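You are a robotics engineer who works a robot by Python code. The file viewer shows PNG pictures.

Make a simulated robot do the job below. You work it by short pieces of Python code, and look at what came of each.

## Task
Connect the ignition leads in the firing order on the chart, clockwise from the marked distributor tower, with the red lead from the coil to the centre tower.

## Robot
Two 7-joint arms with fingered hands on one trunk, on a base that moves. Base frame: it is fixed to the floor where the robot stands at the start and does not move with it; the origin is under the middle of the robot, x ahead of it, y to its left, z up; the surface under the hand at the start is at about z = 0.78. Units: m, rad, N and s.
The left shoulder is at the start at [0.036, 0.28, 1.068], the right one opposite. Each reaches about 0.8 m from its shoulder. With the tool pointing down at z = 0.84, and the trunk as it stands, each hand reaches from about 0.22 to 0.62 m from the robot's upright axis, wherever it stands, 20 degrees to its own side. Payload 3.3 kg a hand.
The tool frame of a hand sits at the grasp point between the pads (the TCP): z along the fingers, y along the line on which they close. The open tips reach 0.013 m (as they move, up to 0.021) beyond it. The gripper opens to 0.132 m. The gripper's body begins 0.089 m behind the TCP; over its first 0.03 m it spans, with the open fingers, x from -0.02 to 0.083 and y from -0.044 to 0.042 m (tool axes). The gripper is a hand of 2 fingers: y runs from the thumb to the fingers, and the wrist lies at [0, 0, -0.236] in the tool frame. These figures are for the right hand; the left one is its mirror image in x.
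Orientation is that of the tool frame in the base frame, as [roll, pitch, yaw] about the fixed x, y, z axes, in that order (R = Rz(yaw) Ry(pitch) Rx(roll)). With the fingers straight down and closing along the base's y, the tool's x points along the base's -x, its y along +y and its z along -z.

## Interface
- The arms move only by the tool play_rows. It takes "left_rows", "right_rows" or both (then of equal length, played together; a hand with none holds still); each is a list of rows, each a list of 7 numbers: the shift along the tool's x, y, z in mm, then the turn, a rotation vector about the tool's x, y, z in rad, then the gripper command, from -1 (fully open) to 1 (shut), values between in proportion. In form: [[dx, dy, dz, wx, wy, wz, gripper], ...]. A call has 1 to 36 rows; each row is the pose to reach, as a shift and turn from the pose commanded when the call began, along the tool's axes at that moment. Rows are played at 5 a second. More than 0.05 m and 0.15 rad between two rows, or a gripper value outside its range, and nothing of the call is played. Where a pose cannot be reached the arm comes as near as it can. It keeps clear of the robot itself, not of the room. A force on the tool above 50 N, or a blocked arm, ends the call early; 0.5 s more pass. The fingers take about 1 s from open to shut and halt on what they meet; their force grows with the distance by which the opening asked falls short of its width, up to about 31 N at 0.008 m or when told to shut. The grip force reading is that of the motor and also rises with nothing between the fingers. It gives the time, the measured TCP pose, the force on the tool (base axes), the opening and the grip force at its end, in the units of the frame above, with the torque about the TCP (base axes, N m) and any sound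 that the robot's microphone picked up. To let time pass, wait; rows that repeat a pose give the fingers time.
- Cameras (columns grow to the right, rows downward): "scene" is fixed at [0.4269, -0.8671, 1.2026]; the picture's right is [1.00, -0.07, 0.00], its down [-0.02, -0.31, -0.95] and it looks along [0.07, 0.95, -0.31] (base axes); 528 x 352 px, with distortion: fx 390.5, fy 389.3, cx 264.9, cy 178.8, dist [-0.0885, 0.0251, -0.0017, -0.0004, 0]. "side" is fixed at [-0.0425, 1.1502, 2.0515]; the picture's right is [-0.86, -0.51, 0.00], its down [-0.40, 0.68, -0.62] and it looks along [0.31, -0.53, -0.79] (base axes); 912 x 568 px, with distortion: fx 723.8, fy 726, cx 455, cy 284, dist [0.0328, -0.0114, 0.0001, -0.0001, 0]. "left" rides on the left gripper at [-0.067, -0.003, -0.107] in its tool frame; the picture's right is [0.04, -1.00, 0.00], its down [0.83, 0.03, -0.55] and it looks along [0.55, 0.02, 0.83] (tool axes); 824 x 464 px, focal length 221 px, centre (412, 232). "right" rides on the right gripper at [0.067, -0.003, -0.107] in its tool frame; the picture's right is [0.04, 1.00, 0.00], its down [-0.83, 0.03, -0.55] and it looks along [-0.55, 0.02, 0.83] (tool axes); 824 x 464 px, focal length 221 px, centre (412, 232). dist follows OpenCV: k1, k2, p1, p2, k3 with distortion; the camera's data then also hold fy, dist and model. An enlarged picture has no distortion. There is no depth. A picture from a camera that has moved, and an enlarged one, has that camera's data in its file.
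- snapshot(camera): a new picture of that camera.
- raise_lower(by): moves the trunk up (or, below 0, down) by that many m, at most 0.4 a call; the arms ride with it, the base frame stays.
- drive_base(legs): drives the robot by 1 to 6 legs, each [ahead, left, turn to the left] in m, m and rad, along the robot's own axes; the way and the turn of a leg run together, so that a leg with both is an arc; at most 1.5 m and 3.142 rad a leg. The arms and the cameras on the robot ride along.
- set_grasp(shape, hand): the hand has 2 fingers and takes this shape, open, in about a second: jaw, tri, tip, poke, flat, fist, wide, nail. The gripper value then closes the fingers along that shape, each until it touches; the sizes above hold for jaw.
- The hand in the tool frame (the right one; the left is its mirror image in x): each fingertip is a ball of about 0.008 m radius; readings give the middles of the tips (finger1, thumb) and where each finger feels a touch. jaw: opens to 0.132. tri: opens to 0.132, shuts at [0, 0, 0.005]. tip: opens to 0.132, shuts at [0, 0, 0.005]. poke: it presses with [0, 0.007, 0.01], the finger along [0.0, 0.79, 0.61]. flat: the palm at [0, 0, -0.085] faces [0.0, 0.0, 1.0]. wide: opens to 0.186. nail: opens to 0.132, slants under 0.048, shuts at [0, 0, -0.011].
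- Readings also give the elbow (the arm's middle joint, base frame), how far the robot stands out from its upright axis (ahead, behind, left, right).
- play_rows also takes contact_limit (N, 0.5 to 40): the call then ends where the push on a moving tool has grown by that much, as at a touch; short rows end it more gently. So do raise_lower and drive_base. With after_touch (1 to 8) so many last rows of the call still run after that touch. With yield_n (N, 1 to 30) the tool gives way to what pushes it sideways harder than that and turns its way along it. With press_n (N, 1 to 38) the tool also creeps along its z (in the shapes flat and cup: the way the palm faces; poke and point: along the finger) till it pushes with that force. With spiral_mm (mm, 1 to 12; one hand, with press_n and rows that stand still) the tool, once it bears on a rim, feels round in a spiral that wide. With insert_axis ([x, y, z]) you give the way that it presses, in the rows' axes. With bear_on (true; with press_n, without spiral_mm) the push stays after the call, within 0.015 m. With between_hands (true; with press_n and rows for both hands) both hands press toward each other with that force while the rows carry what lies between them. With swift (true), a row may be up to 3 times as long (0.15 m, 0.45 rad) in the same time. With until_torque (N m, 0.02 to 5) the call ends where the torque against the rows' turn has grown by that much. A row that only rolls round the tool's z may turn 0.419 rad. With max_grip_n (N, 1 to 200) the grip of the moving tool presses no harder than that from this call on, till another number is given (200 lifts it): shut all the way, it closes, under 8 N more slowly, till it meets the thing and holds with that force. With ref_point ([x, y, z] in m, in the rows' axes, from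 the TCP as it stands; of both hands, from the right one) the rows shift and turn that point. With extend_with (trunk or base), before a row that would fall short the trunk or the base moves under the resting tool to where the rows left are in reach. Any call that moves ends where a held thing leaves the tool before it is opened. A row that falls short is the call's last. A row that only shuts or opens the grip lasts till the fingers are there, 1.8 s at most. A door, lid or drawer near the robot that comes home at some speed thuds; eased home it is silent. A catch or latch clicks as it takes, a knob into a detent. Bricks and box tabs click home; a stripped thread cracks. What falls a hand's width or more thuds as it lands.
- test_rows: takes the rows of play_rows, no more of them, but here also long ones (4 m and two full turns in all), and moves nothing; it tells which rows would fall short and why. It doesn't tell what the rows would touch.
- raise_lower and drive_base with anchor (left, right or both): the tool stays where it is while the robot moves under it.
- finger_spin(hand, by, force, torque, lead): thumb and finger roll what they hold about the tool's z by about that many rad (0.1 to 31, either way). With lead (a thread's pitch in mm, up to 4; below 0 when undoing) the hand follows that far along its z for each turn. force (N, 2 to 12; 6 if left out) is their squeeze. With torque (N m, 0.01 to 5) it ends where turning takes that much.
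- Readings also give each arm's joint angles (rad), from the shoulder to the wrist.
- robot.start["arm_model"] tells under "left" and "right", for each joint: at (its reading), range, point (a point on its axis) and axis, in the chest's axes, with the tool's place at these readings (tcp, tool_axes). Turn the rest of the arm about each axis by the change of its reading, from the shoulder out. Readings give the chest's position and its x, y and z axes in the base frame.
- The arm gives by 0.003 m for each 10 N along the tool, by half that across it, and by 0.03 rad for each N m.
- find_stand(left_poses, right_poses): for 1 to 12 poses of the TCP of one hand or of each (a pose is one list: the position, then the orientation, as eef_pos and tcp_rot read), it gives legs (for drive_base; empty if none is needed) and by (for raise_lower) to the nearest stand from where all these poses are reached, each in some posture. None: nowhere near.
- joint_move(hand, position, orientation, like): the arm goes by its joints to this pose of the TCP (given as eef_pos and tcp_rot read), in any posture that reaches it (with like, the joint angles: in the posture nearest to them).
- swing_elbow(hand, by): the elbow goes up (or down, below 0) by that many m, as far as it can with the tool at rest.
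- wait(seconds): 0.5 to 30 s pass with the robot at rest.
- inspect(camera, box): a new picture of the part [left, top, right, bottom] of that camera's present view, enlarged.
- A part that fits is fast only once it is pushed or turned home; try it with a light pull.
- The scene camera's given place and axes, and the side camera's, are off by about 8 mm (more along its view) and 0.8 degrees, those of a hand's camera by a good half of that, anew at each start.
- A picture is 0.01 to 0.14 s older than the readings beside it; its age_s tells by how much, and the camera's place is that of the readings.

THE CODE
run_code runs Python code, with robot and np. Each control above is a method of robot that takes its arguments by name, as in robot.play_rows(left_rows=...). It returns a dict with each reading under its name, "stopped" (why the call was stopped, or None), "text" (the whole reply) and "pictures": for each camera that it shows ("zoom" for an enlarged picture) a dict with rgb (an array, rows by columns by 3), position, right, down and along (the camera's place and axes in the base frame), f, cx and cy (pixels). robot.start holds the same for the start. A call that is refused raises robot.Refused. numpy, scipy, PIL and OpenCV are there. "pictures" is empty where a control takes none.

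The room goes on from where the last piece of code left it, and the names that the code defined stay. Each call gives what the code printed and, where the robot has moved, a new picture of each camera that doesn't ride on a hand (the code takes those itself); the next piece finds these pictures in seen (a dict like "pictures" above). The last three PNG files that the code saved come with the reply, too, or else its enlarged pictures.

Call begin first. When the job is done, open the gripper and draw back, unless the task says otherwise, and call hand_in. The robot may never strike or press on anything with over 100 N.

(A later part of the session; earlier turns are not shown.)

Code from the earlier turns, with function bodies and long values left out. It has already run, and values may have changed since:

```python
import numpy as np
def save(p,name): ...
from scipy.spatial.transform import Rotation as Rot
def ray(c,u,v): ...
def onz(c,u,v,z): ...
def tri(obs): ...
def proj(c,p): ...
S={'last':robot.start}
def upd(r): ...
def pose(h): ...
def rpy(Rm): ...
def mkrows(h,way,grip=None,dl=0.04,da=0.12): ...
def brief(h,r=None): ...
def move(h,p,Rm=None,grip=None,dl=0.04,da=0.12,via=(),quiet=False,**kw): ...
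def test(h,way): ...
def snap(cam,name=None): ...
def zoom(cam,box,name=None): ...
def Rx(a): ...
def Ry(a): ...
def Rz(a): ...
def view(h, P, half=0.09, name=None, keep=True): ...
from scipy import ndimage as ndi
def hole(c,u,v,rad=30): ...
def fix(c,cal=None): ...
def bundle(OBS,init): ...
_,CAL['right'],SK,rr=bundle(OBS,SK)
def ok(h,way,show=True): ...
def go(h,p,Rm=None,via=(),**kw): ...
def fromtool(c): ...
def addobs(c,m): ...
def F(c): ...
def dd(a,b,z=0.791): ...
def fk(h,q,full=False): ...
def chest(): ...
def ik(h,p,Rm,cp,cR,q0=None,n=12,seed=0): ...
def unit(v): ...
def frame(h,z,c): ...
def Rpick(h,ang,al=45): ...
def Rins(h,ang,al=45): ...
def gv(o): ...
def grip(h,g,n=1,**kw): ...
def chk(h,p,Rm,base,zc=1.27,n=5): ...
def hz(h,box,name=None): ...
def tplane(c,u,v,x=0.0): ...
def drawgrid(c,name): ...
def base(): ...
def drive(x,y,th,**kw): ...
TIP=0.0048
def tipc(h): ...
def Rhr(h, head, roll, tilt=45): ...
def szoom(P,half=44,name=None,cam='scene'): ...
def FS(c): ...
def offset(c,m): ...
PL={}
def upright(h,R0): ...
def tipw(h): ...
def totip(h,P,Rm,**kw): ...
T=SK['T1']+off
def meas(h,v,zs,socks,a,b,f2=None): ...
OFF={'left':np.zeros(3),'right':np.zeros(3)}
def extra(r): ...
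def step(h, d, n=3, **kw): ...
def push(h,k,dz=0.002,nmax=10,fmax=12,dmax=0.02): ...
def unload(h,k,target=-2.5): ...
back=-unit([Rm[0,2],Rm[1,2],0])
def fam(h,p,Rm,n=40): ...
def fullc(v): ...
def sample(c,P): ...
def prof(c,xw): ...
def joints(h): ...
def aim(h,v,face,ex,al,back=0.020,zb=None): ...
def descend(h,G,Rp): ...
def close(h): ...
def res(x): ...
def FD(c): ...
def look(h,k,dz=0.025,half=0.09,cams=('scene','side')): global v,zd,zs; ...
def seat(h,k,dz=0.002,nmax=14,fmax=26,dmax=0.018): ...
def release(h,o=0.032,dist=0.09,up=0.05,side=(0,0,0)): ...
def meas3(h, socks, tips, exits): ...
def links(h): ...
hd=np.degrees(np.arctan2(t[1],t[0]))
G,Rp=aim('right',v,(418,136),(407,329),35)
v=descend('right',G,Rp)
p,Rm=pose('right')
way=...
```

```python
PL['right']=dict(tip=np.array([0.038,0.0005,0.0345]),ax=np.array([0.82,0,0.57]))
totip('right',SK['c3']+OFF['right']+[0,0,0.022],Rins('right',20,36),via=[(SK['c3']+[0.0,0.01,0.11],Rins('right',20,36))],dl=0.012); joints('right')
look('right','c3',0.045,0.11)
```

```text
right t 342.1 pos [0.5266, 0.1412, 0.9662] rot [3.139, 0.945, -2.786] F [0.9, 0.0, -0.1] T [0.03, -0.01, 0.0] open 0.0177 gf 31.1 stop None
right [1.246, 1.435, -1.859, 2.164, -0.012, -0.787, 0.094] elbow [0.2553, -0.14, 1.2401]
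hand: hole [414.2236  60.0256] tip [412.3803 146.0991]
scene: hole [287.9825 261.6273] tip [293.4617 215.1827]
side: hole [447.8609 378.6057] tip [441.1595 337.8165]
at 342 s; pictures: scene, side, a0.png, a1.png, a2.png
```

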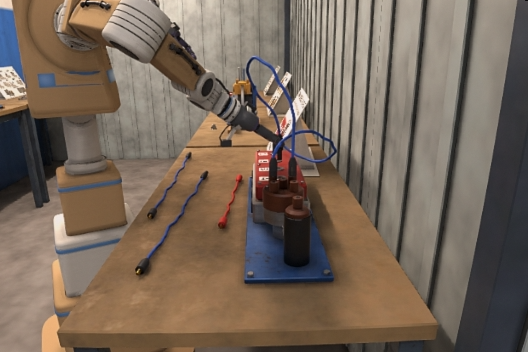

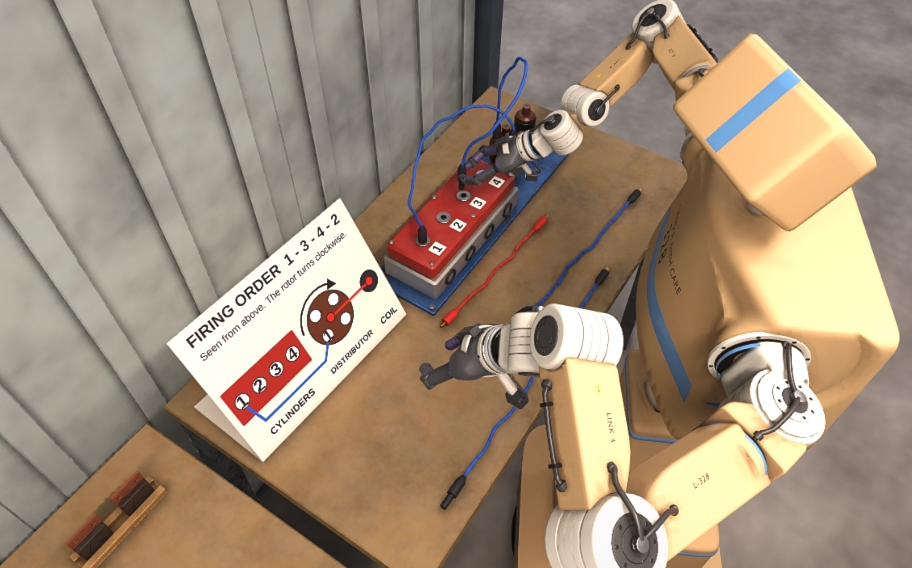

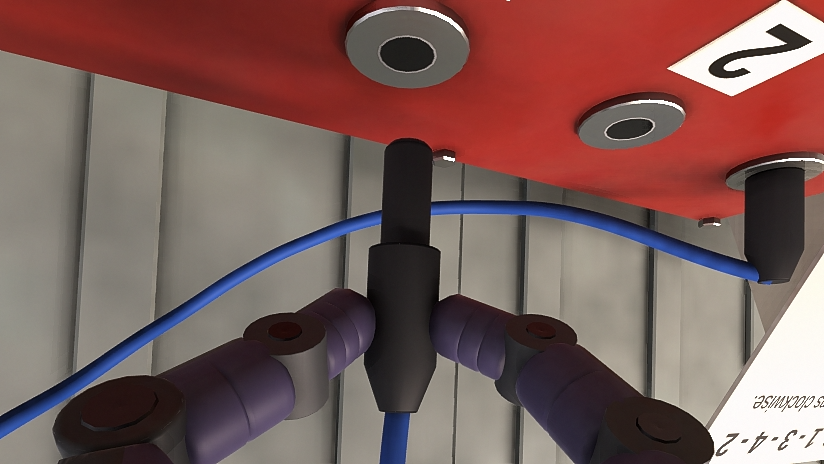

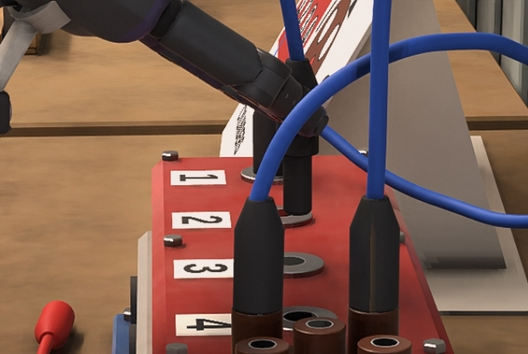

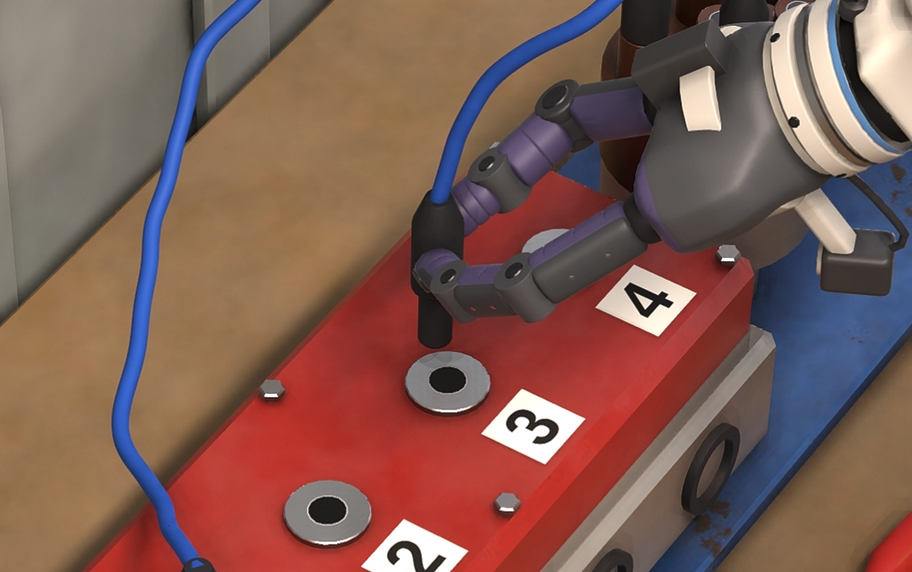

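```python
tip=meas3('right',dict(c3=(407,54),c2=(629,129)),dict(h=(408,147),s=(297.5,212),d=(434.5,336)),dict(h=(397,409),s=(297,60),d=(440,198)))
Ri=upright('right',pose('right')[1])
totip('right',SK['c3']+OFF['right']+[0,0,0.005],Ri,dl=0.006,da=0.04)
look('right','c3',0.03,0.10)
```

```text
off [ 0.0032  0.0016 -0.0027] tip [0.5302 0.1415 0.9178] axis [ 0.0104  0.0069 -0.9999] len 0.0691 res [-0.1 -0.7 -0.3  0.6  0.4 -0.4 -1.2 -0.2  0.5 -0.1  0.5  0.2  0.5 -0.   0.5  0.1  0.8 -0.1  0.2] 
 tool {'tip': array([ 0.0373, -0.0007,  0.0357]), 'ax': array([0.8033, 0.0013, 0.5956])}
right t 343.3 pos [0.5219, 0.1391, 0.9513] rot [-3.138, 0.931, -2.781] F [-0.6, 0.1, -0.2] T [-0.03, -0.03, -0.02] open 0.0177 gf 30.9 stop None
hand: hole [419.5238  98.4128] tip [420.9419 125.839 ]
scene: hole [288.1881 228.3046] tip [286.1143 213.4902]
side: hole [447.8609 348.6057] tip [450.0016 336.8886]
at 344 s; pictures: scene, side, a0.png, a1.png, a2.png
```

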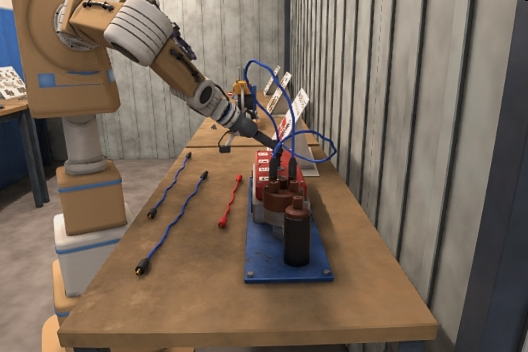

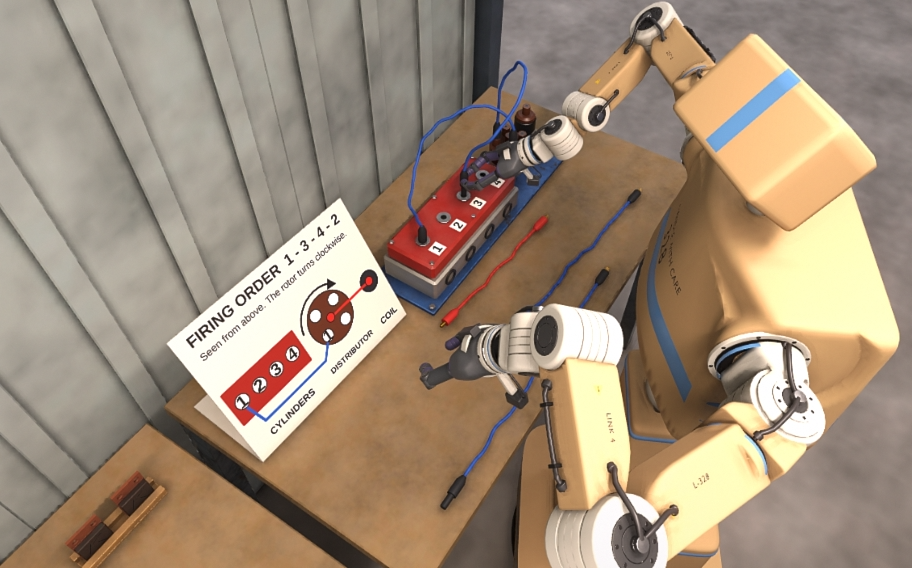

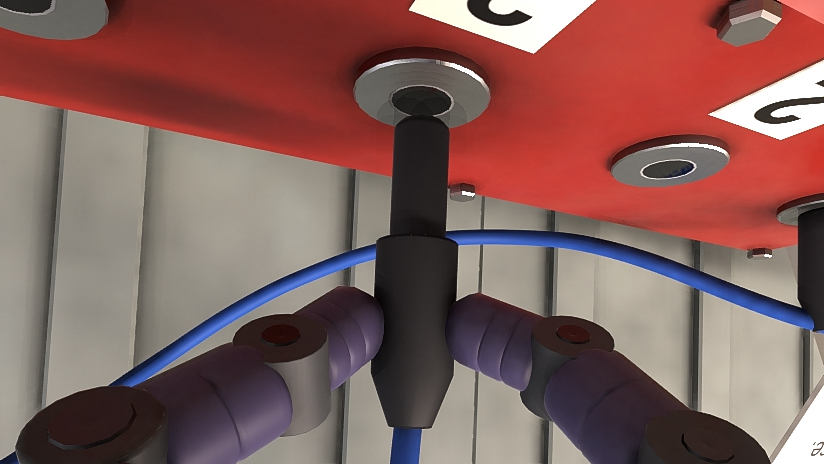

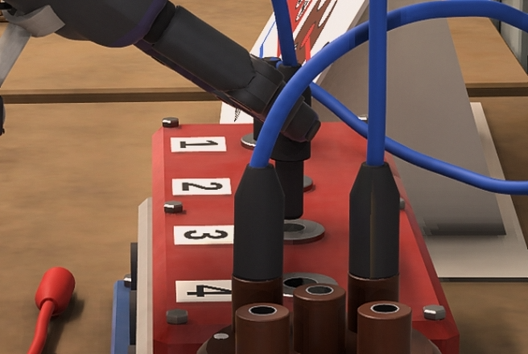

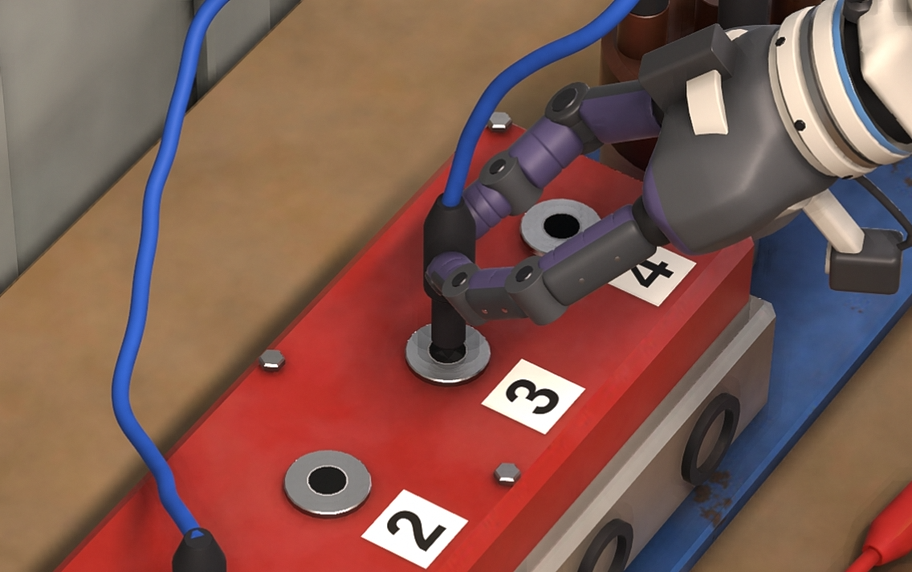

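```python
r=step('right',[0.0002,0.0,-0.004])
r=push('right','c3',0.002,12,7,0.016)
d=(SK['c3']+OFF['right']-tipw('right'))[2]
if d>0.012:
    sn=seat('right','c3',dmax=0.032,nmax=16)
    if sn:
        SEAT=(SK['c3']+OFF['right']-tipw('right'))[2]-0.001; unload('right','c3')
look('right','c3',0.02,0.10)
```

```text
[0.4 0.3 0.2] [-0.12 -0.04 -0.53] 0.0177 None []
[ 0.8 -0.8  0.9] [ 0.13  0.   -0.55] 0.0177 None []
[ 1.2 -0.5  3.3] [-0.61 -0.24 -0.35] 0.0177 None []
[-0.  -0.8  6.2] [-0.15 -0.26 -0.08] 0.0176 None []
[1.1 0.2 6.7] [-0.27  0.02  0.03] 0.0176 None []
[ 1.4 -0.9  8.8] [-0.06 -0.32  1.77] 0.0176 None []
[ 0.3 -1.  10.6] [-0.75 -0.44  4.31] 0.0176 None []
[ 0.7 -0.1 13.1] [-0.05 -0.17  2.73] 0.0176 None []
[ 0.1  0.2 14.2] [-0.45  0.16  3.44] 0.0176 None []
[ 0.7 -0.  15.2] [-0.27 -0.3   3.93] 0.0178 None []
[ 0.1 -0.9 16.9] [-0.51 -0.24  7.28] 0.0178 None []
[ 0.1  0.2 18.3] [-1.27 -0.46  9.31] 0.0179 None []
[ 1.1 -0.7 18.8] [-0.88 -1.25 11.85] 0.0176 None []
[ 0.4 -1.4 22. ] [-1.07 -0.38  9.91] 0.0176 None []
[-0.2 -0.6 23.7] [-1.35 -1.27  9.59] 0.0176 None []
[-1.2 -1.1 25.8] [-1.63 -1.03 10.15] 0.0176 None []
[ 0.5 -1.2 26.9] [-2.23 -1.21  9.69] 0.0176 None ['heard: snap']
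[ 0.6 -1.1 27.4] [-1.8  -0.8  12.01] 0.0176 None []
[ 0.8 -0.8 27.1] [-1.19, -0.75, 7.3] []
[ 1.1 -0.9 26.7] [-0.54, 0.29, 0.39] []
[ 1.2 -0.9 26.5] [-0.19, 0.17, -4.05] []
hand: hole [408.3612 146.3659] tip [418.434   33.3796]
scene: hole [288.0344 207.4031] tip [284.747  262.9419]
side: hole [447.8609 330.7057] tip [448.3521 382.8781]
at 360 s; pictures: scene, side, a0.png, a1.png, a2.png
```

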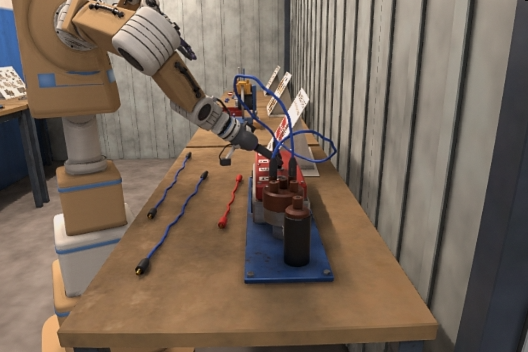

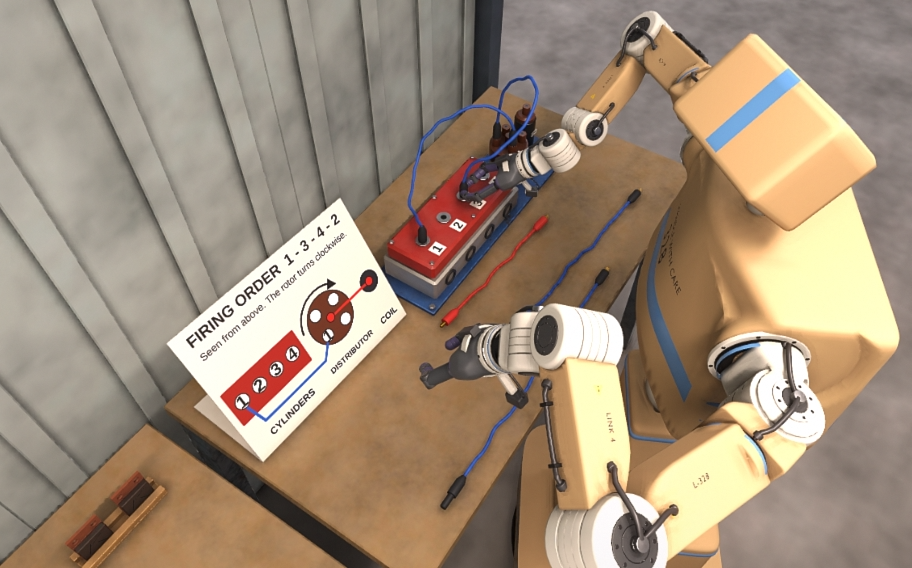

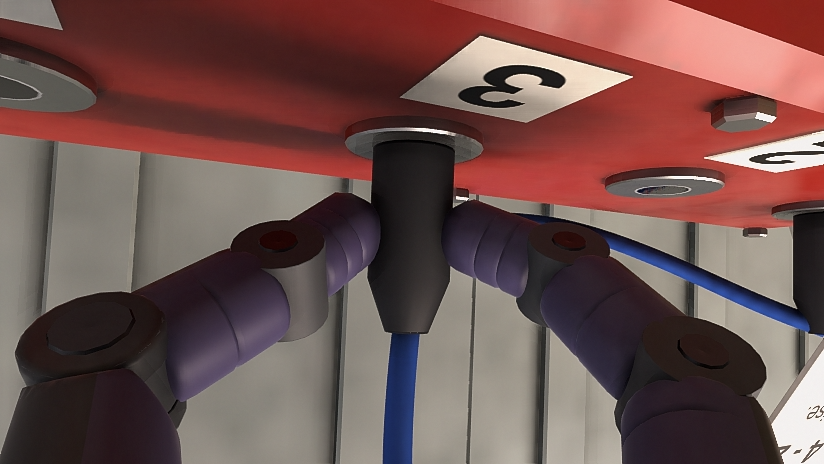

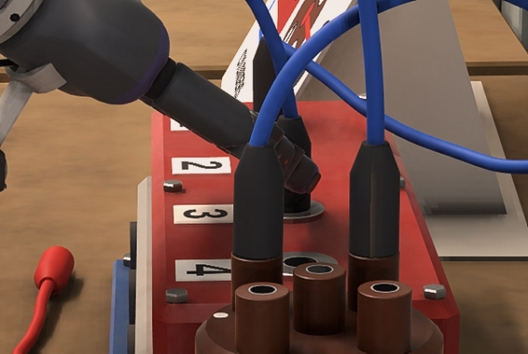

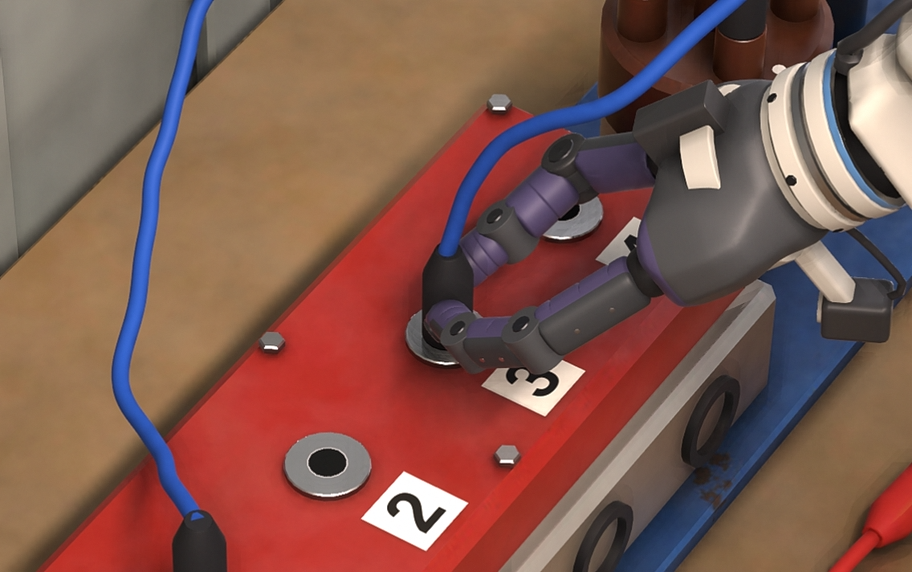

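```python
release('right',0.034,0.07,0.02)
p,Rm=pose('right')
go('right',[0.40,0.24,1.0],Rins('right',45,40),dl=0.02); joints('right')
szoom([0.5,0.05,1.0],90,'a1.png'); szoom([0.5,0.08,1.0],130,'a2.png',cam='side')
```

```text
right t 362.1 pos [0.5225, 0.1391, 0.9169] rot [-3.14, 0.93, -2.782] F [0.0, -1.0, -0.3] T [0.01, 0.0, -0.03] open 0.0341 gf 0.0 stop None
  tips [[0.0007, 0.0251, 0.0048], [0.0001, -0.0251, 0.0057]]
right t 364.0 pos [0.4564, 0.1137, 0.9382] rot [-3.138, 0.93, -2.78] F [0.2, -0.3, -0.1] T [-0.03, 0.01, 0.01] open 0.0341 gf 0.0 stop None
right t 366.4 pos [0.4016, 0.2398, 0.9982] rot [3.14, 0.875, -2.357] F [-0.3, 0.4, 0.6] T [0.01, -0.03, 0.01] open 0.0341 gf 0.1 stop None
right [1.559, 1.4, -2.105, 2.499, -0.206, -0.784, 0.049] elbow [0.2651, -0.1355, 1.2582]
at 366 s; pictures: scene, side, a1.png, a2.png
```

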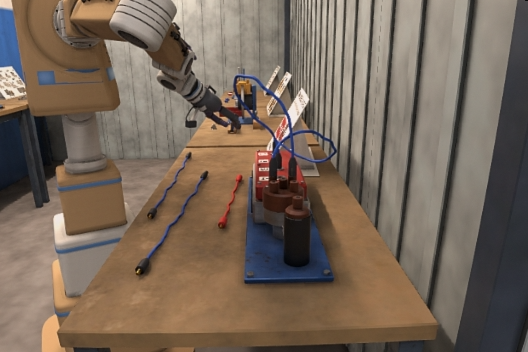

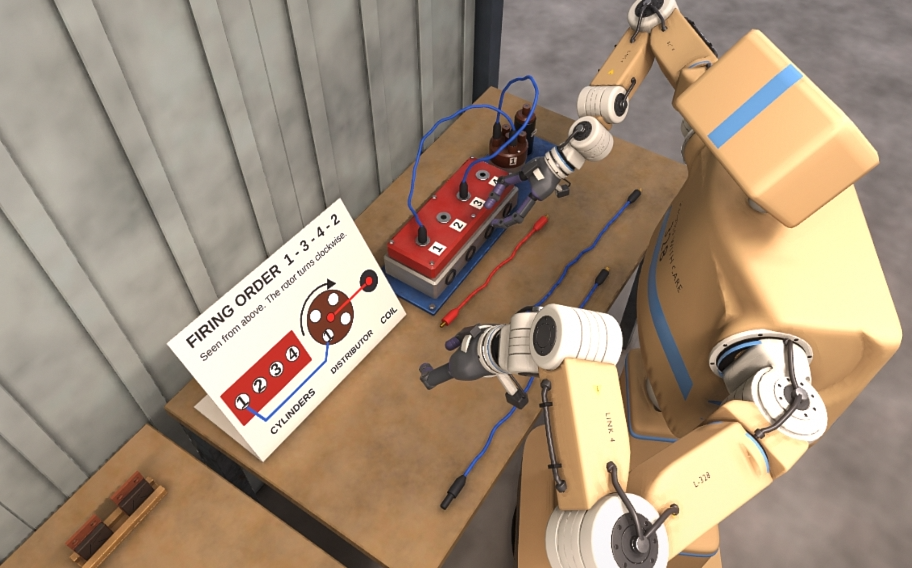

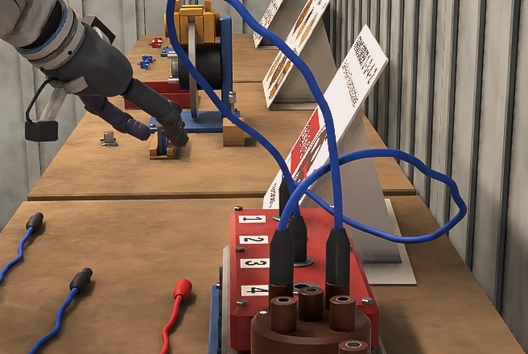

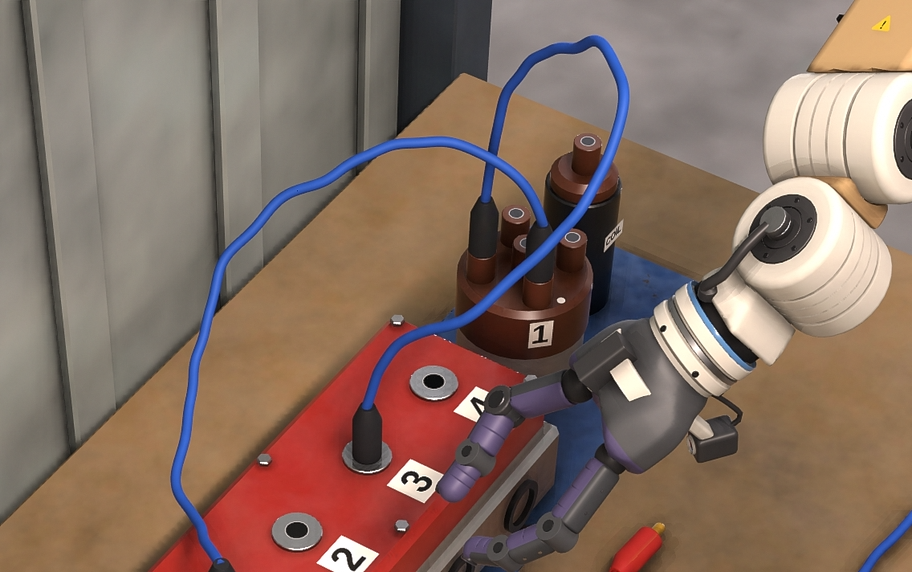

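```python
def trace(cam,box=None):
    c=snap(cam); im=c['rgb'].astype(int); return c
zs=szoom([0.48,0.03,1.08],70,'a1.png'); zd=szoom([0.48,0.03,1.08],110,'a2.png',cam='side')
def bluemask(c):
    im=c['rgb'].astype(int); return (im[...,2]>im[...,0]+45)&(im[...,2]>im[...,1]+25)
def redmask(c):
    im=c['rgb'].astype(int); return (im[...,0]>im[...,1]+90)&(im[...,0]>im[...,2]+90)
def carve(cams,lo,hi,res=0.004,mask=bluemask):
    g=np.stack(np.meshgrid(*[np.arange(a,b,res) for a,b in zip(lo,hi)],indexing='ij'),-1).reshape(-1,3)
    keep=np.ones(len(g),bool)
    for c in cams:
        m=ndi.binary_dilation(mask(c)); q=g-c['position']; z=q@c['along']
        u=np.round(c['cx']+c['f']*(q@c['right'])/z).astype(int); w=np.round(c['cy']+c['f']*(q@c['down'])/z).astype(int)
        ins=(u>=0)&(u<m.shape[1])&(w>=0)&(w<m.shape[0])&(z>0)
        k=np.zeros(len(g),bool); k[ins]=m[w[ins],u[ins]]; keep&=k
    return g[keep]
pts=carve([FS(zs),FD(zd)],[0.35,-0.15,1.0],[0.62,0.2,1.25])
for z in np.arange(1.0,1.22,0.02):
    s=pts[(pts[:,2]>=z)&(pts[:,2]<z+0.01)]
    if len(s):
        from scipy.cluster.hierarchy import fclusterdata
        l=fclusterdata(s,0.01,'distance') if len(s)>1 else np.array([1])
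        print(round(z,2),[s[l==i].mean(0)[:2].round(3).tolist() for i in set(l)])
```

```text
1.0 [[0.5, 0.145], [0.49, -0.124], [0.615, 0.026], [0.524, -0.003], [0.537, -0.036], [0.511, -0.027]]
1.02 [[0.476, 0.133], [0.501, -0.135], [0.495, -0.0], [0.56, -0.012]]
1.04 [[0.531, -0.11], [0.487, -0.107], [0.536, 0.006], [0.533, -0.034], [0.401, 0.05], [0.457, 0.119], [0.45, -0.008], [0.448, 0.014], [0.468, 0.037], [0.446, 0.034]]
1.06 [[0.443, 0.107], [0.45, 0.062], [0.457, -0.043], [0.526, -0.058], [0.531, 0.027]]
1.08 [[0.393, 0.09], [0.432, 0.057], [0.518, -0.032], [0.52, 0.05]]
1.1 [[0.419, 0.096], [0.502, 0.013], [0.462, 0.084], [0.466, 0.114]]
1.12 [[0.457, -0.022], [0.478, -0.024], [0.416, 0.116], [0.475, 0.091]]
1.14 [[0.44, 0.014], [0.443, 0.128]]
at 366 s; pictures: a1.png, a2.png
```

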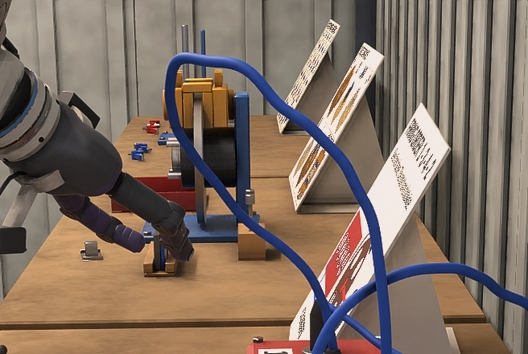

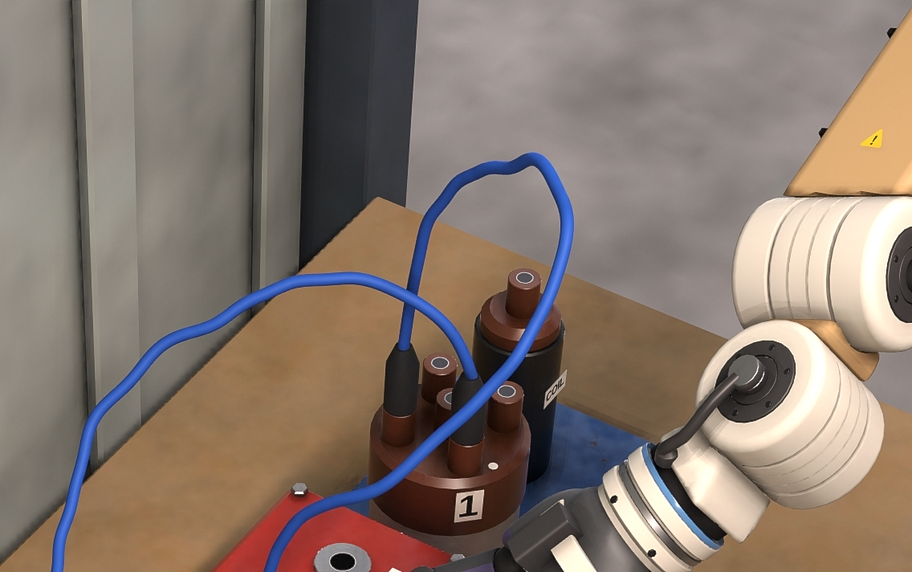

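```python
Rv=Rins('right',5,88)
way=[([0.37,0.24,1.05],Rins('right',30,70)),([0.34,0.17,1.08],Rv),([0.34,0.06,1.085],Rv)]
print(ok('right',way+[([0.64,0.06,1.095],Rins('right',5,70))]))
go('right',*way[2],via=way[:2],dl=0.02,grip=gv(0.05)); joints('right')
go('right',[0.52,0.06,1.10],Rins('right',5,80),dl=0.012); joints('right')
szoom([0.55,0.03,1.08],90,'a1.png'); szoom([0.55,0.03,1.08],130,'a2.png',cam='side')
```

```text
right hand would fall short: row 1, 2, 3, 4, 5, 6, 7 (row 1: joint 4 at its end (1 is at the shoulder); short by 0.029 m and 0.262 rad; another posture of the arm reaches the last pose; with extend_with the robot looks for a place from which the rows are in reach)
right fingertips at the last pose, as now bent (base frame): [[0.637, 0.085, 1.092], [0.642, 0.035, 1.092]]
False
right hand would fall short: row 1, 2, 3, 4, 5, 6 (row 1: joint 4 at its end (1 is at the shoulder); short by 0.029 m and 0.262 rad; another posture of the arm reaches the last pose; with extend_with the robot looks for a place from which the rows are in reach)
right fingertips at the last pose, as now bent (base frame): [[0.336, 0.086, 1.081], [0.34, 0.036, 1.081]]
Traceback (most recent call last):
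  File "code89", line 5, in <module>
    go('right',*way[2],via=way[:2],dl=0.02,grip=gv(0.05)); joints('right')
    ~~^^^^^^^^^^^^^^^^^^^^^^^^^^^^^^^^^^^^^^^^^^^^^^^^^^^
  File "code10", line 9, in go
    if not ok(h,list(via)+[(p,Rm)]): raise RuntimeError('not reachable')
                                     ^^^^^^^^^^^^^^^^^^^^^^^^^^^^^^^^^^^
RuntimeError: not reachable
at 366 s; pictures: scene, side
```

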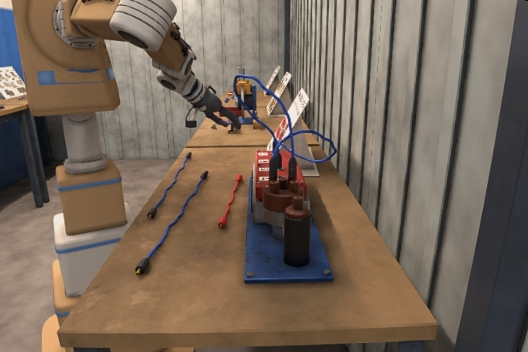

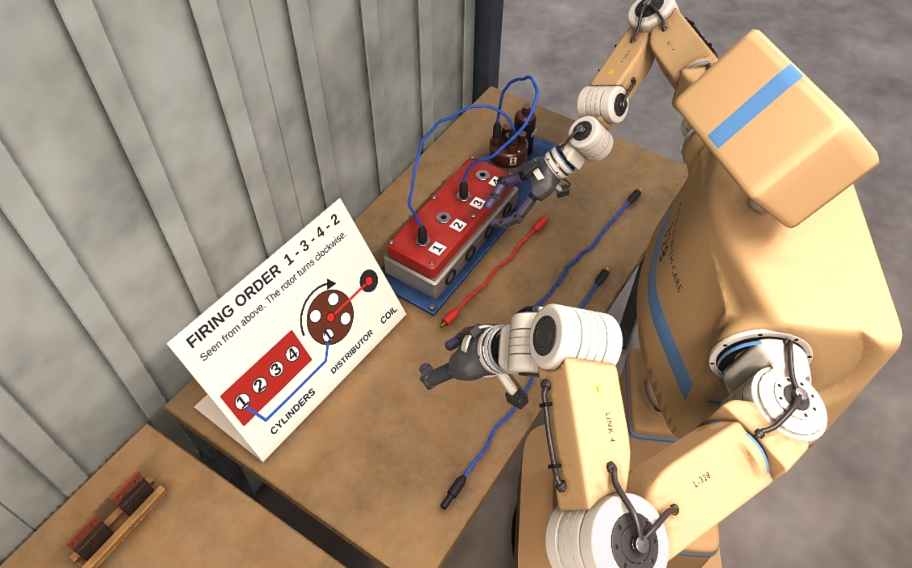

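```python
drive(-0.15,0.33,25)
way=[([0.34,0.26,1.03],Rins('right',35,55)),([0.33,0.2,1.08],Rins('right',15,75)),([0.33,0.06,1.085],Rins('right',5,80))]
print(ok('right',way+[([0.62,0.06,1.095],Rins('right',5,65))]))
go('right',*way[2],via=way[:2],dl=0.02,grip=gv(0.05)); joints('right')
go('right',[0.54,0.06,1.10],Rins('right',5,70),dl=0.012); joints('right')
szoom([0.55,0.03,1.08],90,'a1.png'); szoom([0.55,0.03,1.08],130,'a2.png',cam='side')
```

```text
base [-0.1493, 0.3306, 0.436] stop None L [0.1663, 0.6772, 1.1795] R [0.3138, 0.235, 0.9972]
True
right t 371.5 pos [0.3303, 0.0604, 1.0865] rot [3.138, 0.176, -3.054] F [0.3, 0.1, 0.6] T [0.02, 0.0, -0.05] open 0.0497 gf 0.0 stop None
right [2.656, 1.194, -2.402, 2.159, -1.482, 0.23, 1.185] elbow [0.169, -0.1185, 1.3748]
right t 376.1 pos [0.5409, 0.0595, 1.0985] rot [-3.139, 0.347, -3.051] F [-0.3, -0.1, 0.4] T [-0.01, 0.02, 0.05] open 0.0497 gf 0.0 stop None
right [2.176, 0.841, -2.288, 1.122, -1.208, 0.264, 0.611] elbow [0.2427, -0.0184, 1.3768]
at 376 s; pictures: scene, side, a1.png, a2.png
```

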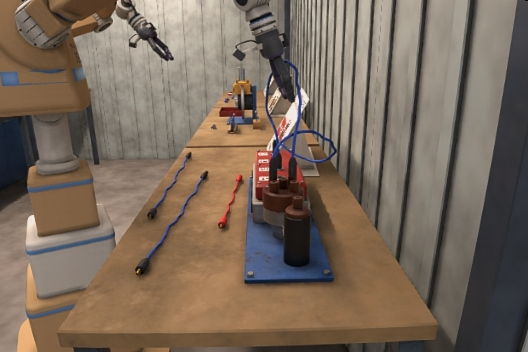

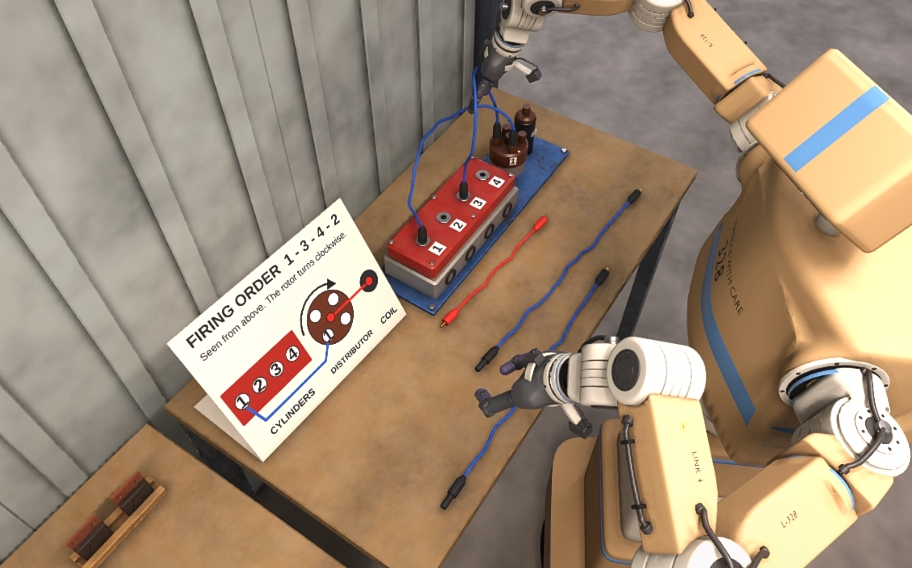

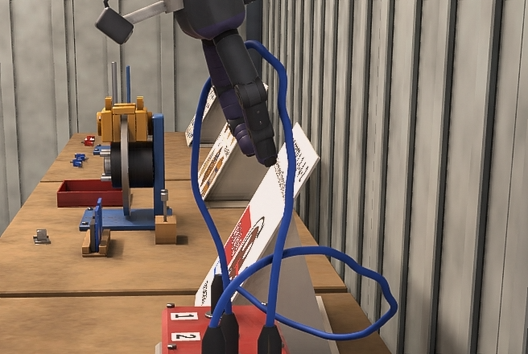

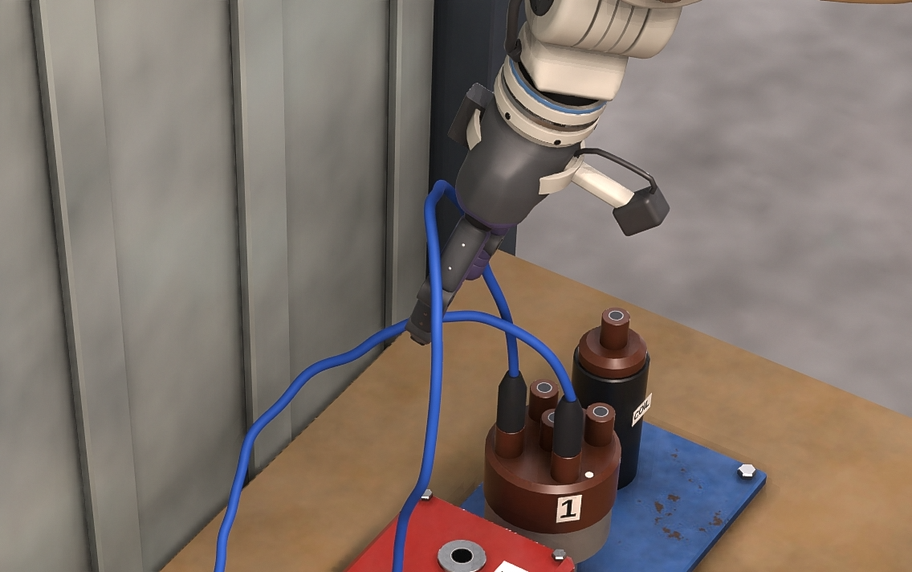

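```python
for x,al in ((0.66,55),(0.64,55),(0.62,55)):
    if ok('right',[([x,0.065,1.11],Rins('right',5,al))],False): break
go('right',[x,0.065,1.11],Rins('right',5,al),dl=0.012); joints('right')
szoom([0.58,0.03,1.08],90,'a0.png')
go('right',[0.50,0.06,1.22],Rins('right',5,55),dl=0.012); joints('right')
szoom([0.58,0.03,1.08],90,'a1.png'); szoom([0.58,0.03,1.08],130,'a2.png',cam='side')
```

```text
right t 378.8 pos [0.6573, 0.0591, 1.1011] rot [3.118, 0.598, -3.106] F [-16.6, -6.1, -22.2] T [0.87, -0.23, -0.71] open 0.0502 gf 0.1 stop None
right [1.873, 0.621, -2.222, 0.469, -0.937, 0.363, 0.447] elbow [0.2743, 0.0536, 1.3279]
right t 382.7 pos [0.4993, 0.0615, 1.2277] rot [-3.117, 0.622, -3.008] F [0.2, 0.2, -0.2] T [0.03, -0.03, -0.02] open 0.0494 gf 0.0 stop None
right [2.571, 1.038, -2.147, 1.593, -1.435, 0.017, 0.761] elbow [0.1873, -0.0886, 1.4069]
at 383 s; pictures: scene, side, a0.png, a1.png, a2.png
```

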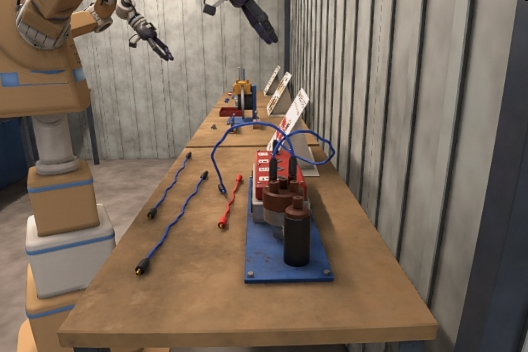

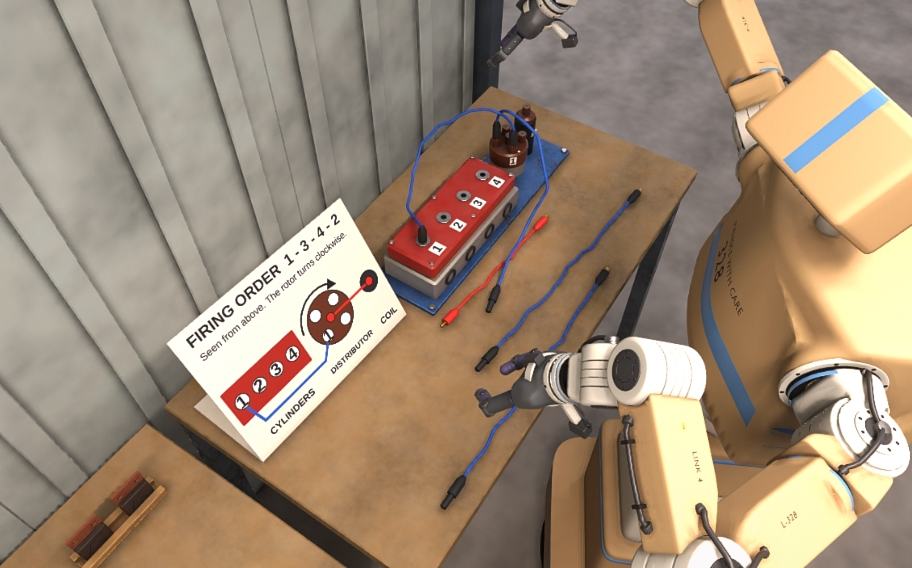

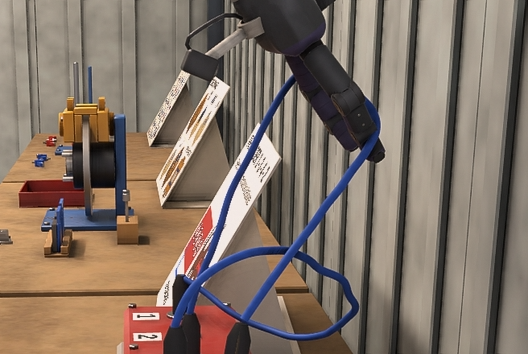

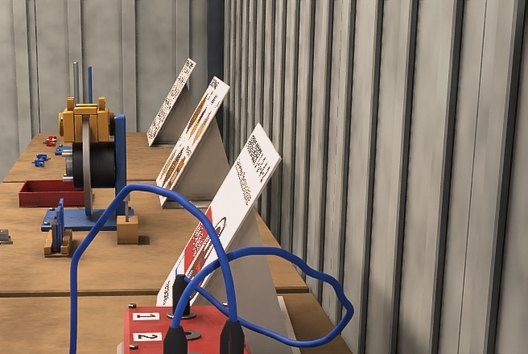

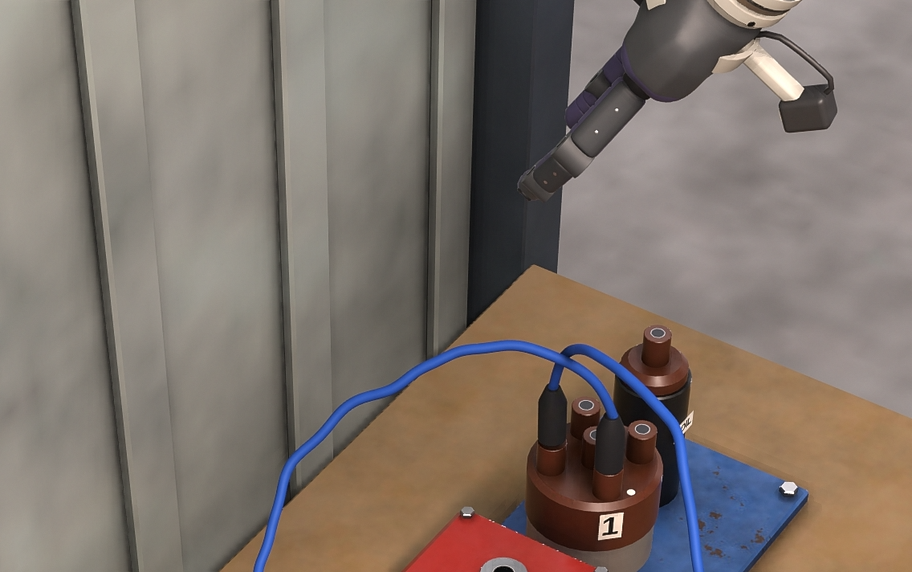

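```python
print(extra(S['last'])); print(S['last']['text'][-500:])
zs=szoom(SK['C']+[0,0,0.02],44,'a0.png')
zd=szoom([0.36,0.25,0.82],76,'a1.png',cam='side')
zd2=szoom([0.52,0.08,0.92],110,'a2.png',cam='side')
```

```text
['heard: pop, thud']
 [-0.0005, -0.0329, 0.0047]]
right_joint angles: [2.571, 1.038, -2.147, 1.593, -1.435, 0.017, 0.761]
right_elbow: [0.1873, -0.0886, 1.4069]
right joints allow a turn about the tool's z of: [2.269, -3.84]
trunk travel left (down, up): [-0.555, 0.206]
robot x, y, heading: [-0.1491, 0.3306, 0.436]
stands out: [0.5, 0.307, 0.542, 0.59]
chest position: [-0.1432, 0.3302, 1.275]
chest axes: [[0.9057, 0.4237, -0.0115], [-0.4238, 0.9058, 0.0003], [0.0105, 0.0045, 0.9999]]
heard: pop, thud
stops so far: 1
at 384 s; pictures: a0.png, a1.png, a2.png
```

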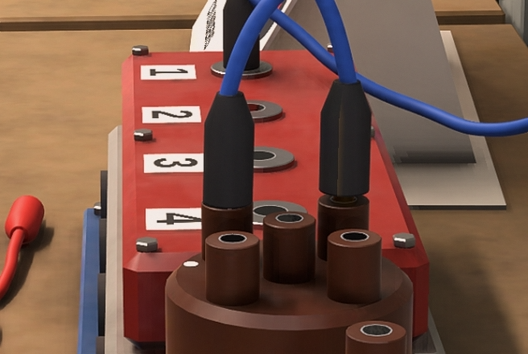

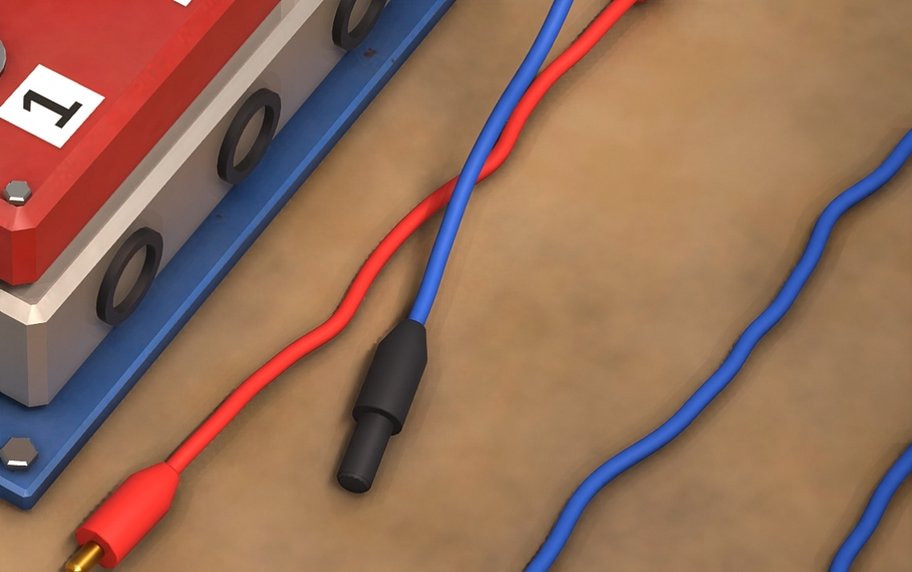

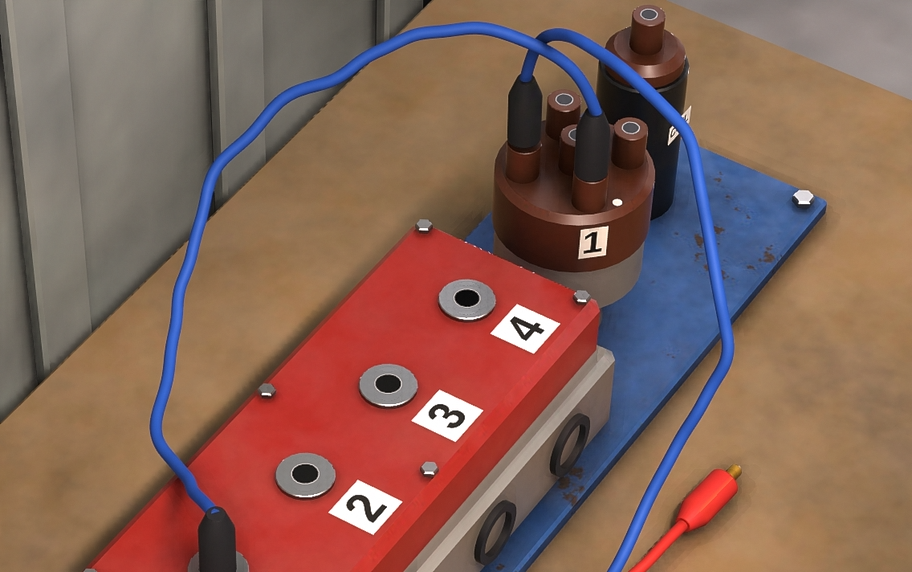

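```python
def gol(h,p,Rm=None,via=(),lim=6,dl=0.012,da=0.06,**kw):
    # guarded move, split in legs
    for q,Rq in list(via)+[(p,Rm)]:
        if not ok(h,[(q,Rq)]): raise RuntimeError('not reachable')
        p0,R0=pose(h); Rq=R0 if Rq is None else Rq
        d=np.linalg.norm(np.array(q)-p0); a=np.linalg.norm(Rot.from_matrix(R0.T@Rq).as_rotvec())
        r=move(h,q,Rq,dl=max(dl,d/35),da=max(da,a/35),contact_limit=lim,quiet=True,**kw)
        if r['stopped'] or extra(r): brief(h); print(extra(r)); raise RuntimeError('stopped')
    brief(h); return r
go('right',[0.44,0.03,1.22],Rins('right',40,50))
drive(-0.04,0.1,45); joints('right'); print(pose('right')[0])
drive(-0.005,0.07,45); joints('right'); print(pose('right')[0])
Ri=Rins('right',110,42)
T=SK['T3']+[0.0026,0.0008,-0.0026]+[0,0,0.0045+0.020]
back=-unit([Ri[0,2],Ri[1,2],0])
way=[([0.60,-0.15,1.17],Rins('right',90,45)),(T+back*0.08+[0,0,0.08],Ri),(T+back*0.04+[0,0,0.025],Ri),(T-Ri[:,2]*TIP,Ri)]
print(ok('right',way))
```

```text
right hand would fall short: row 2 (row 2: joint 1, 5 at its end (1 is at the shoulder); short by 0.006 m and 0.035 rad; another posture of the arm reaches the last pose; with extend_with the robot looks for a place from which the rows are in reach)
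right fingertips at the last pose, as now bent (base frame): [[0.422, 0.058, 1.216], [0.465, 0.008, 1.216]]
Traceback (most recent call last):
  File "code93", line 11, in <module>
    go('right',[0.44,0.03,1.22],Rins('right',40,50))
    ~~^^^^^^^^^^^^^^^^^^^^^^^^^^^^^^^^^^^^^^^^^^^^^^
  File "code10", line 9, in go
    if not ok(h,list(via)+[(p,Rm)]): raise RuntimeError('not reachable')
                                     ^^^^^^^^^^^^^^^^^^^^^^^^^^^^^^^^^^^
RuntimeError: not reachable
at 384 s; pictures: scene, side
```

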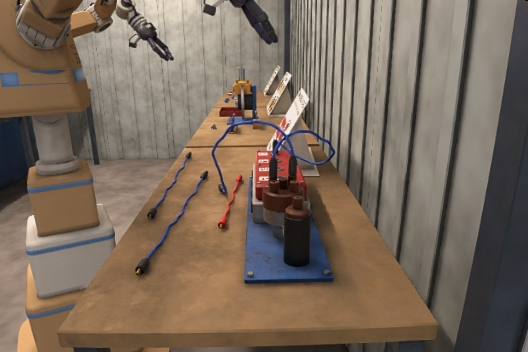

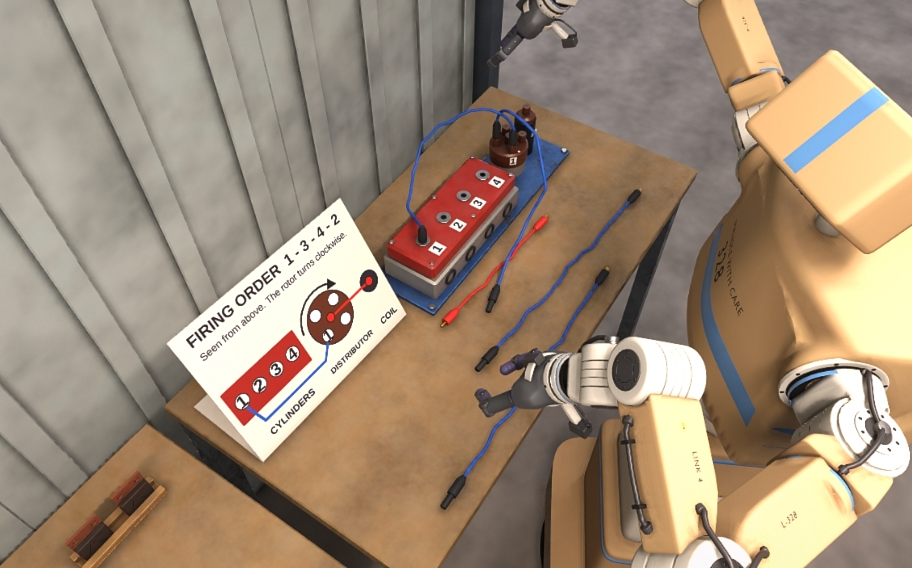

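```python
go('right',[0.48,0.14,1.17],Rins('right',35,42)); joints('right')
drive(-0.04,0.1,45)
drive(-0.005,0.07,45); joints('right'); print(pose('right')[0])
Ri=Rins('right',110,42)
T=SK['T3']+[0.0026,0.0008,-0.0026]+[0,0,0.0045+0.020]
back=-unit([Ri[0,2],Ri[1,2],0])
way=[([0.60,-0.12,1.15],Rins('right',90,45)),(T+back*0.08+[0,0,0.08],Ri),(T+back*0.04+[0,0,0.025],Ri),(T-Ri[:,2]*TIP,Ri)]
print(ok('right',way))
```

```text
right t 385.4 pos [0.48, 0.1389, 1.1705] rot [-3.13, 0.837, -2.524] F [1.0, 0.2, 0.5] T [0.03, 0.01, 0.02] open 0.0493 gf 0.0 stop None
right [2.429, 1.363, -2.103, 1.946, -1.021, -0.072, 0.407] elbow [0.1721, -0.1405, 1.3277]
base [-0.0376, 0.1014, 0.788] stop None L [0.1382, 0.5316, 1.1799] R [0.6162, 0.1366, 1.1701]
base [-0.0083, 0.0719, 0.782] stop None L [0.1706, 0.5019, 1.1792] R [0.6483, 0.1058, 1.1702]
right [2.428, 1.365, -2.103, 1.944, -1.019, -0.07, 0.407] elbow [0.452, -0.2635, 1.3256]
[0.6483 0.1058 1.1702]
True
at 390 s; pictures: scene, side
```

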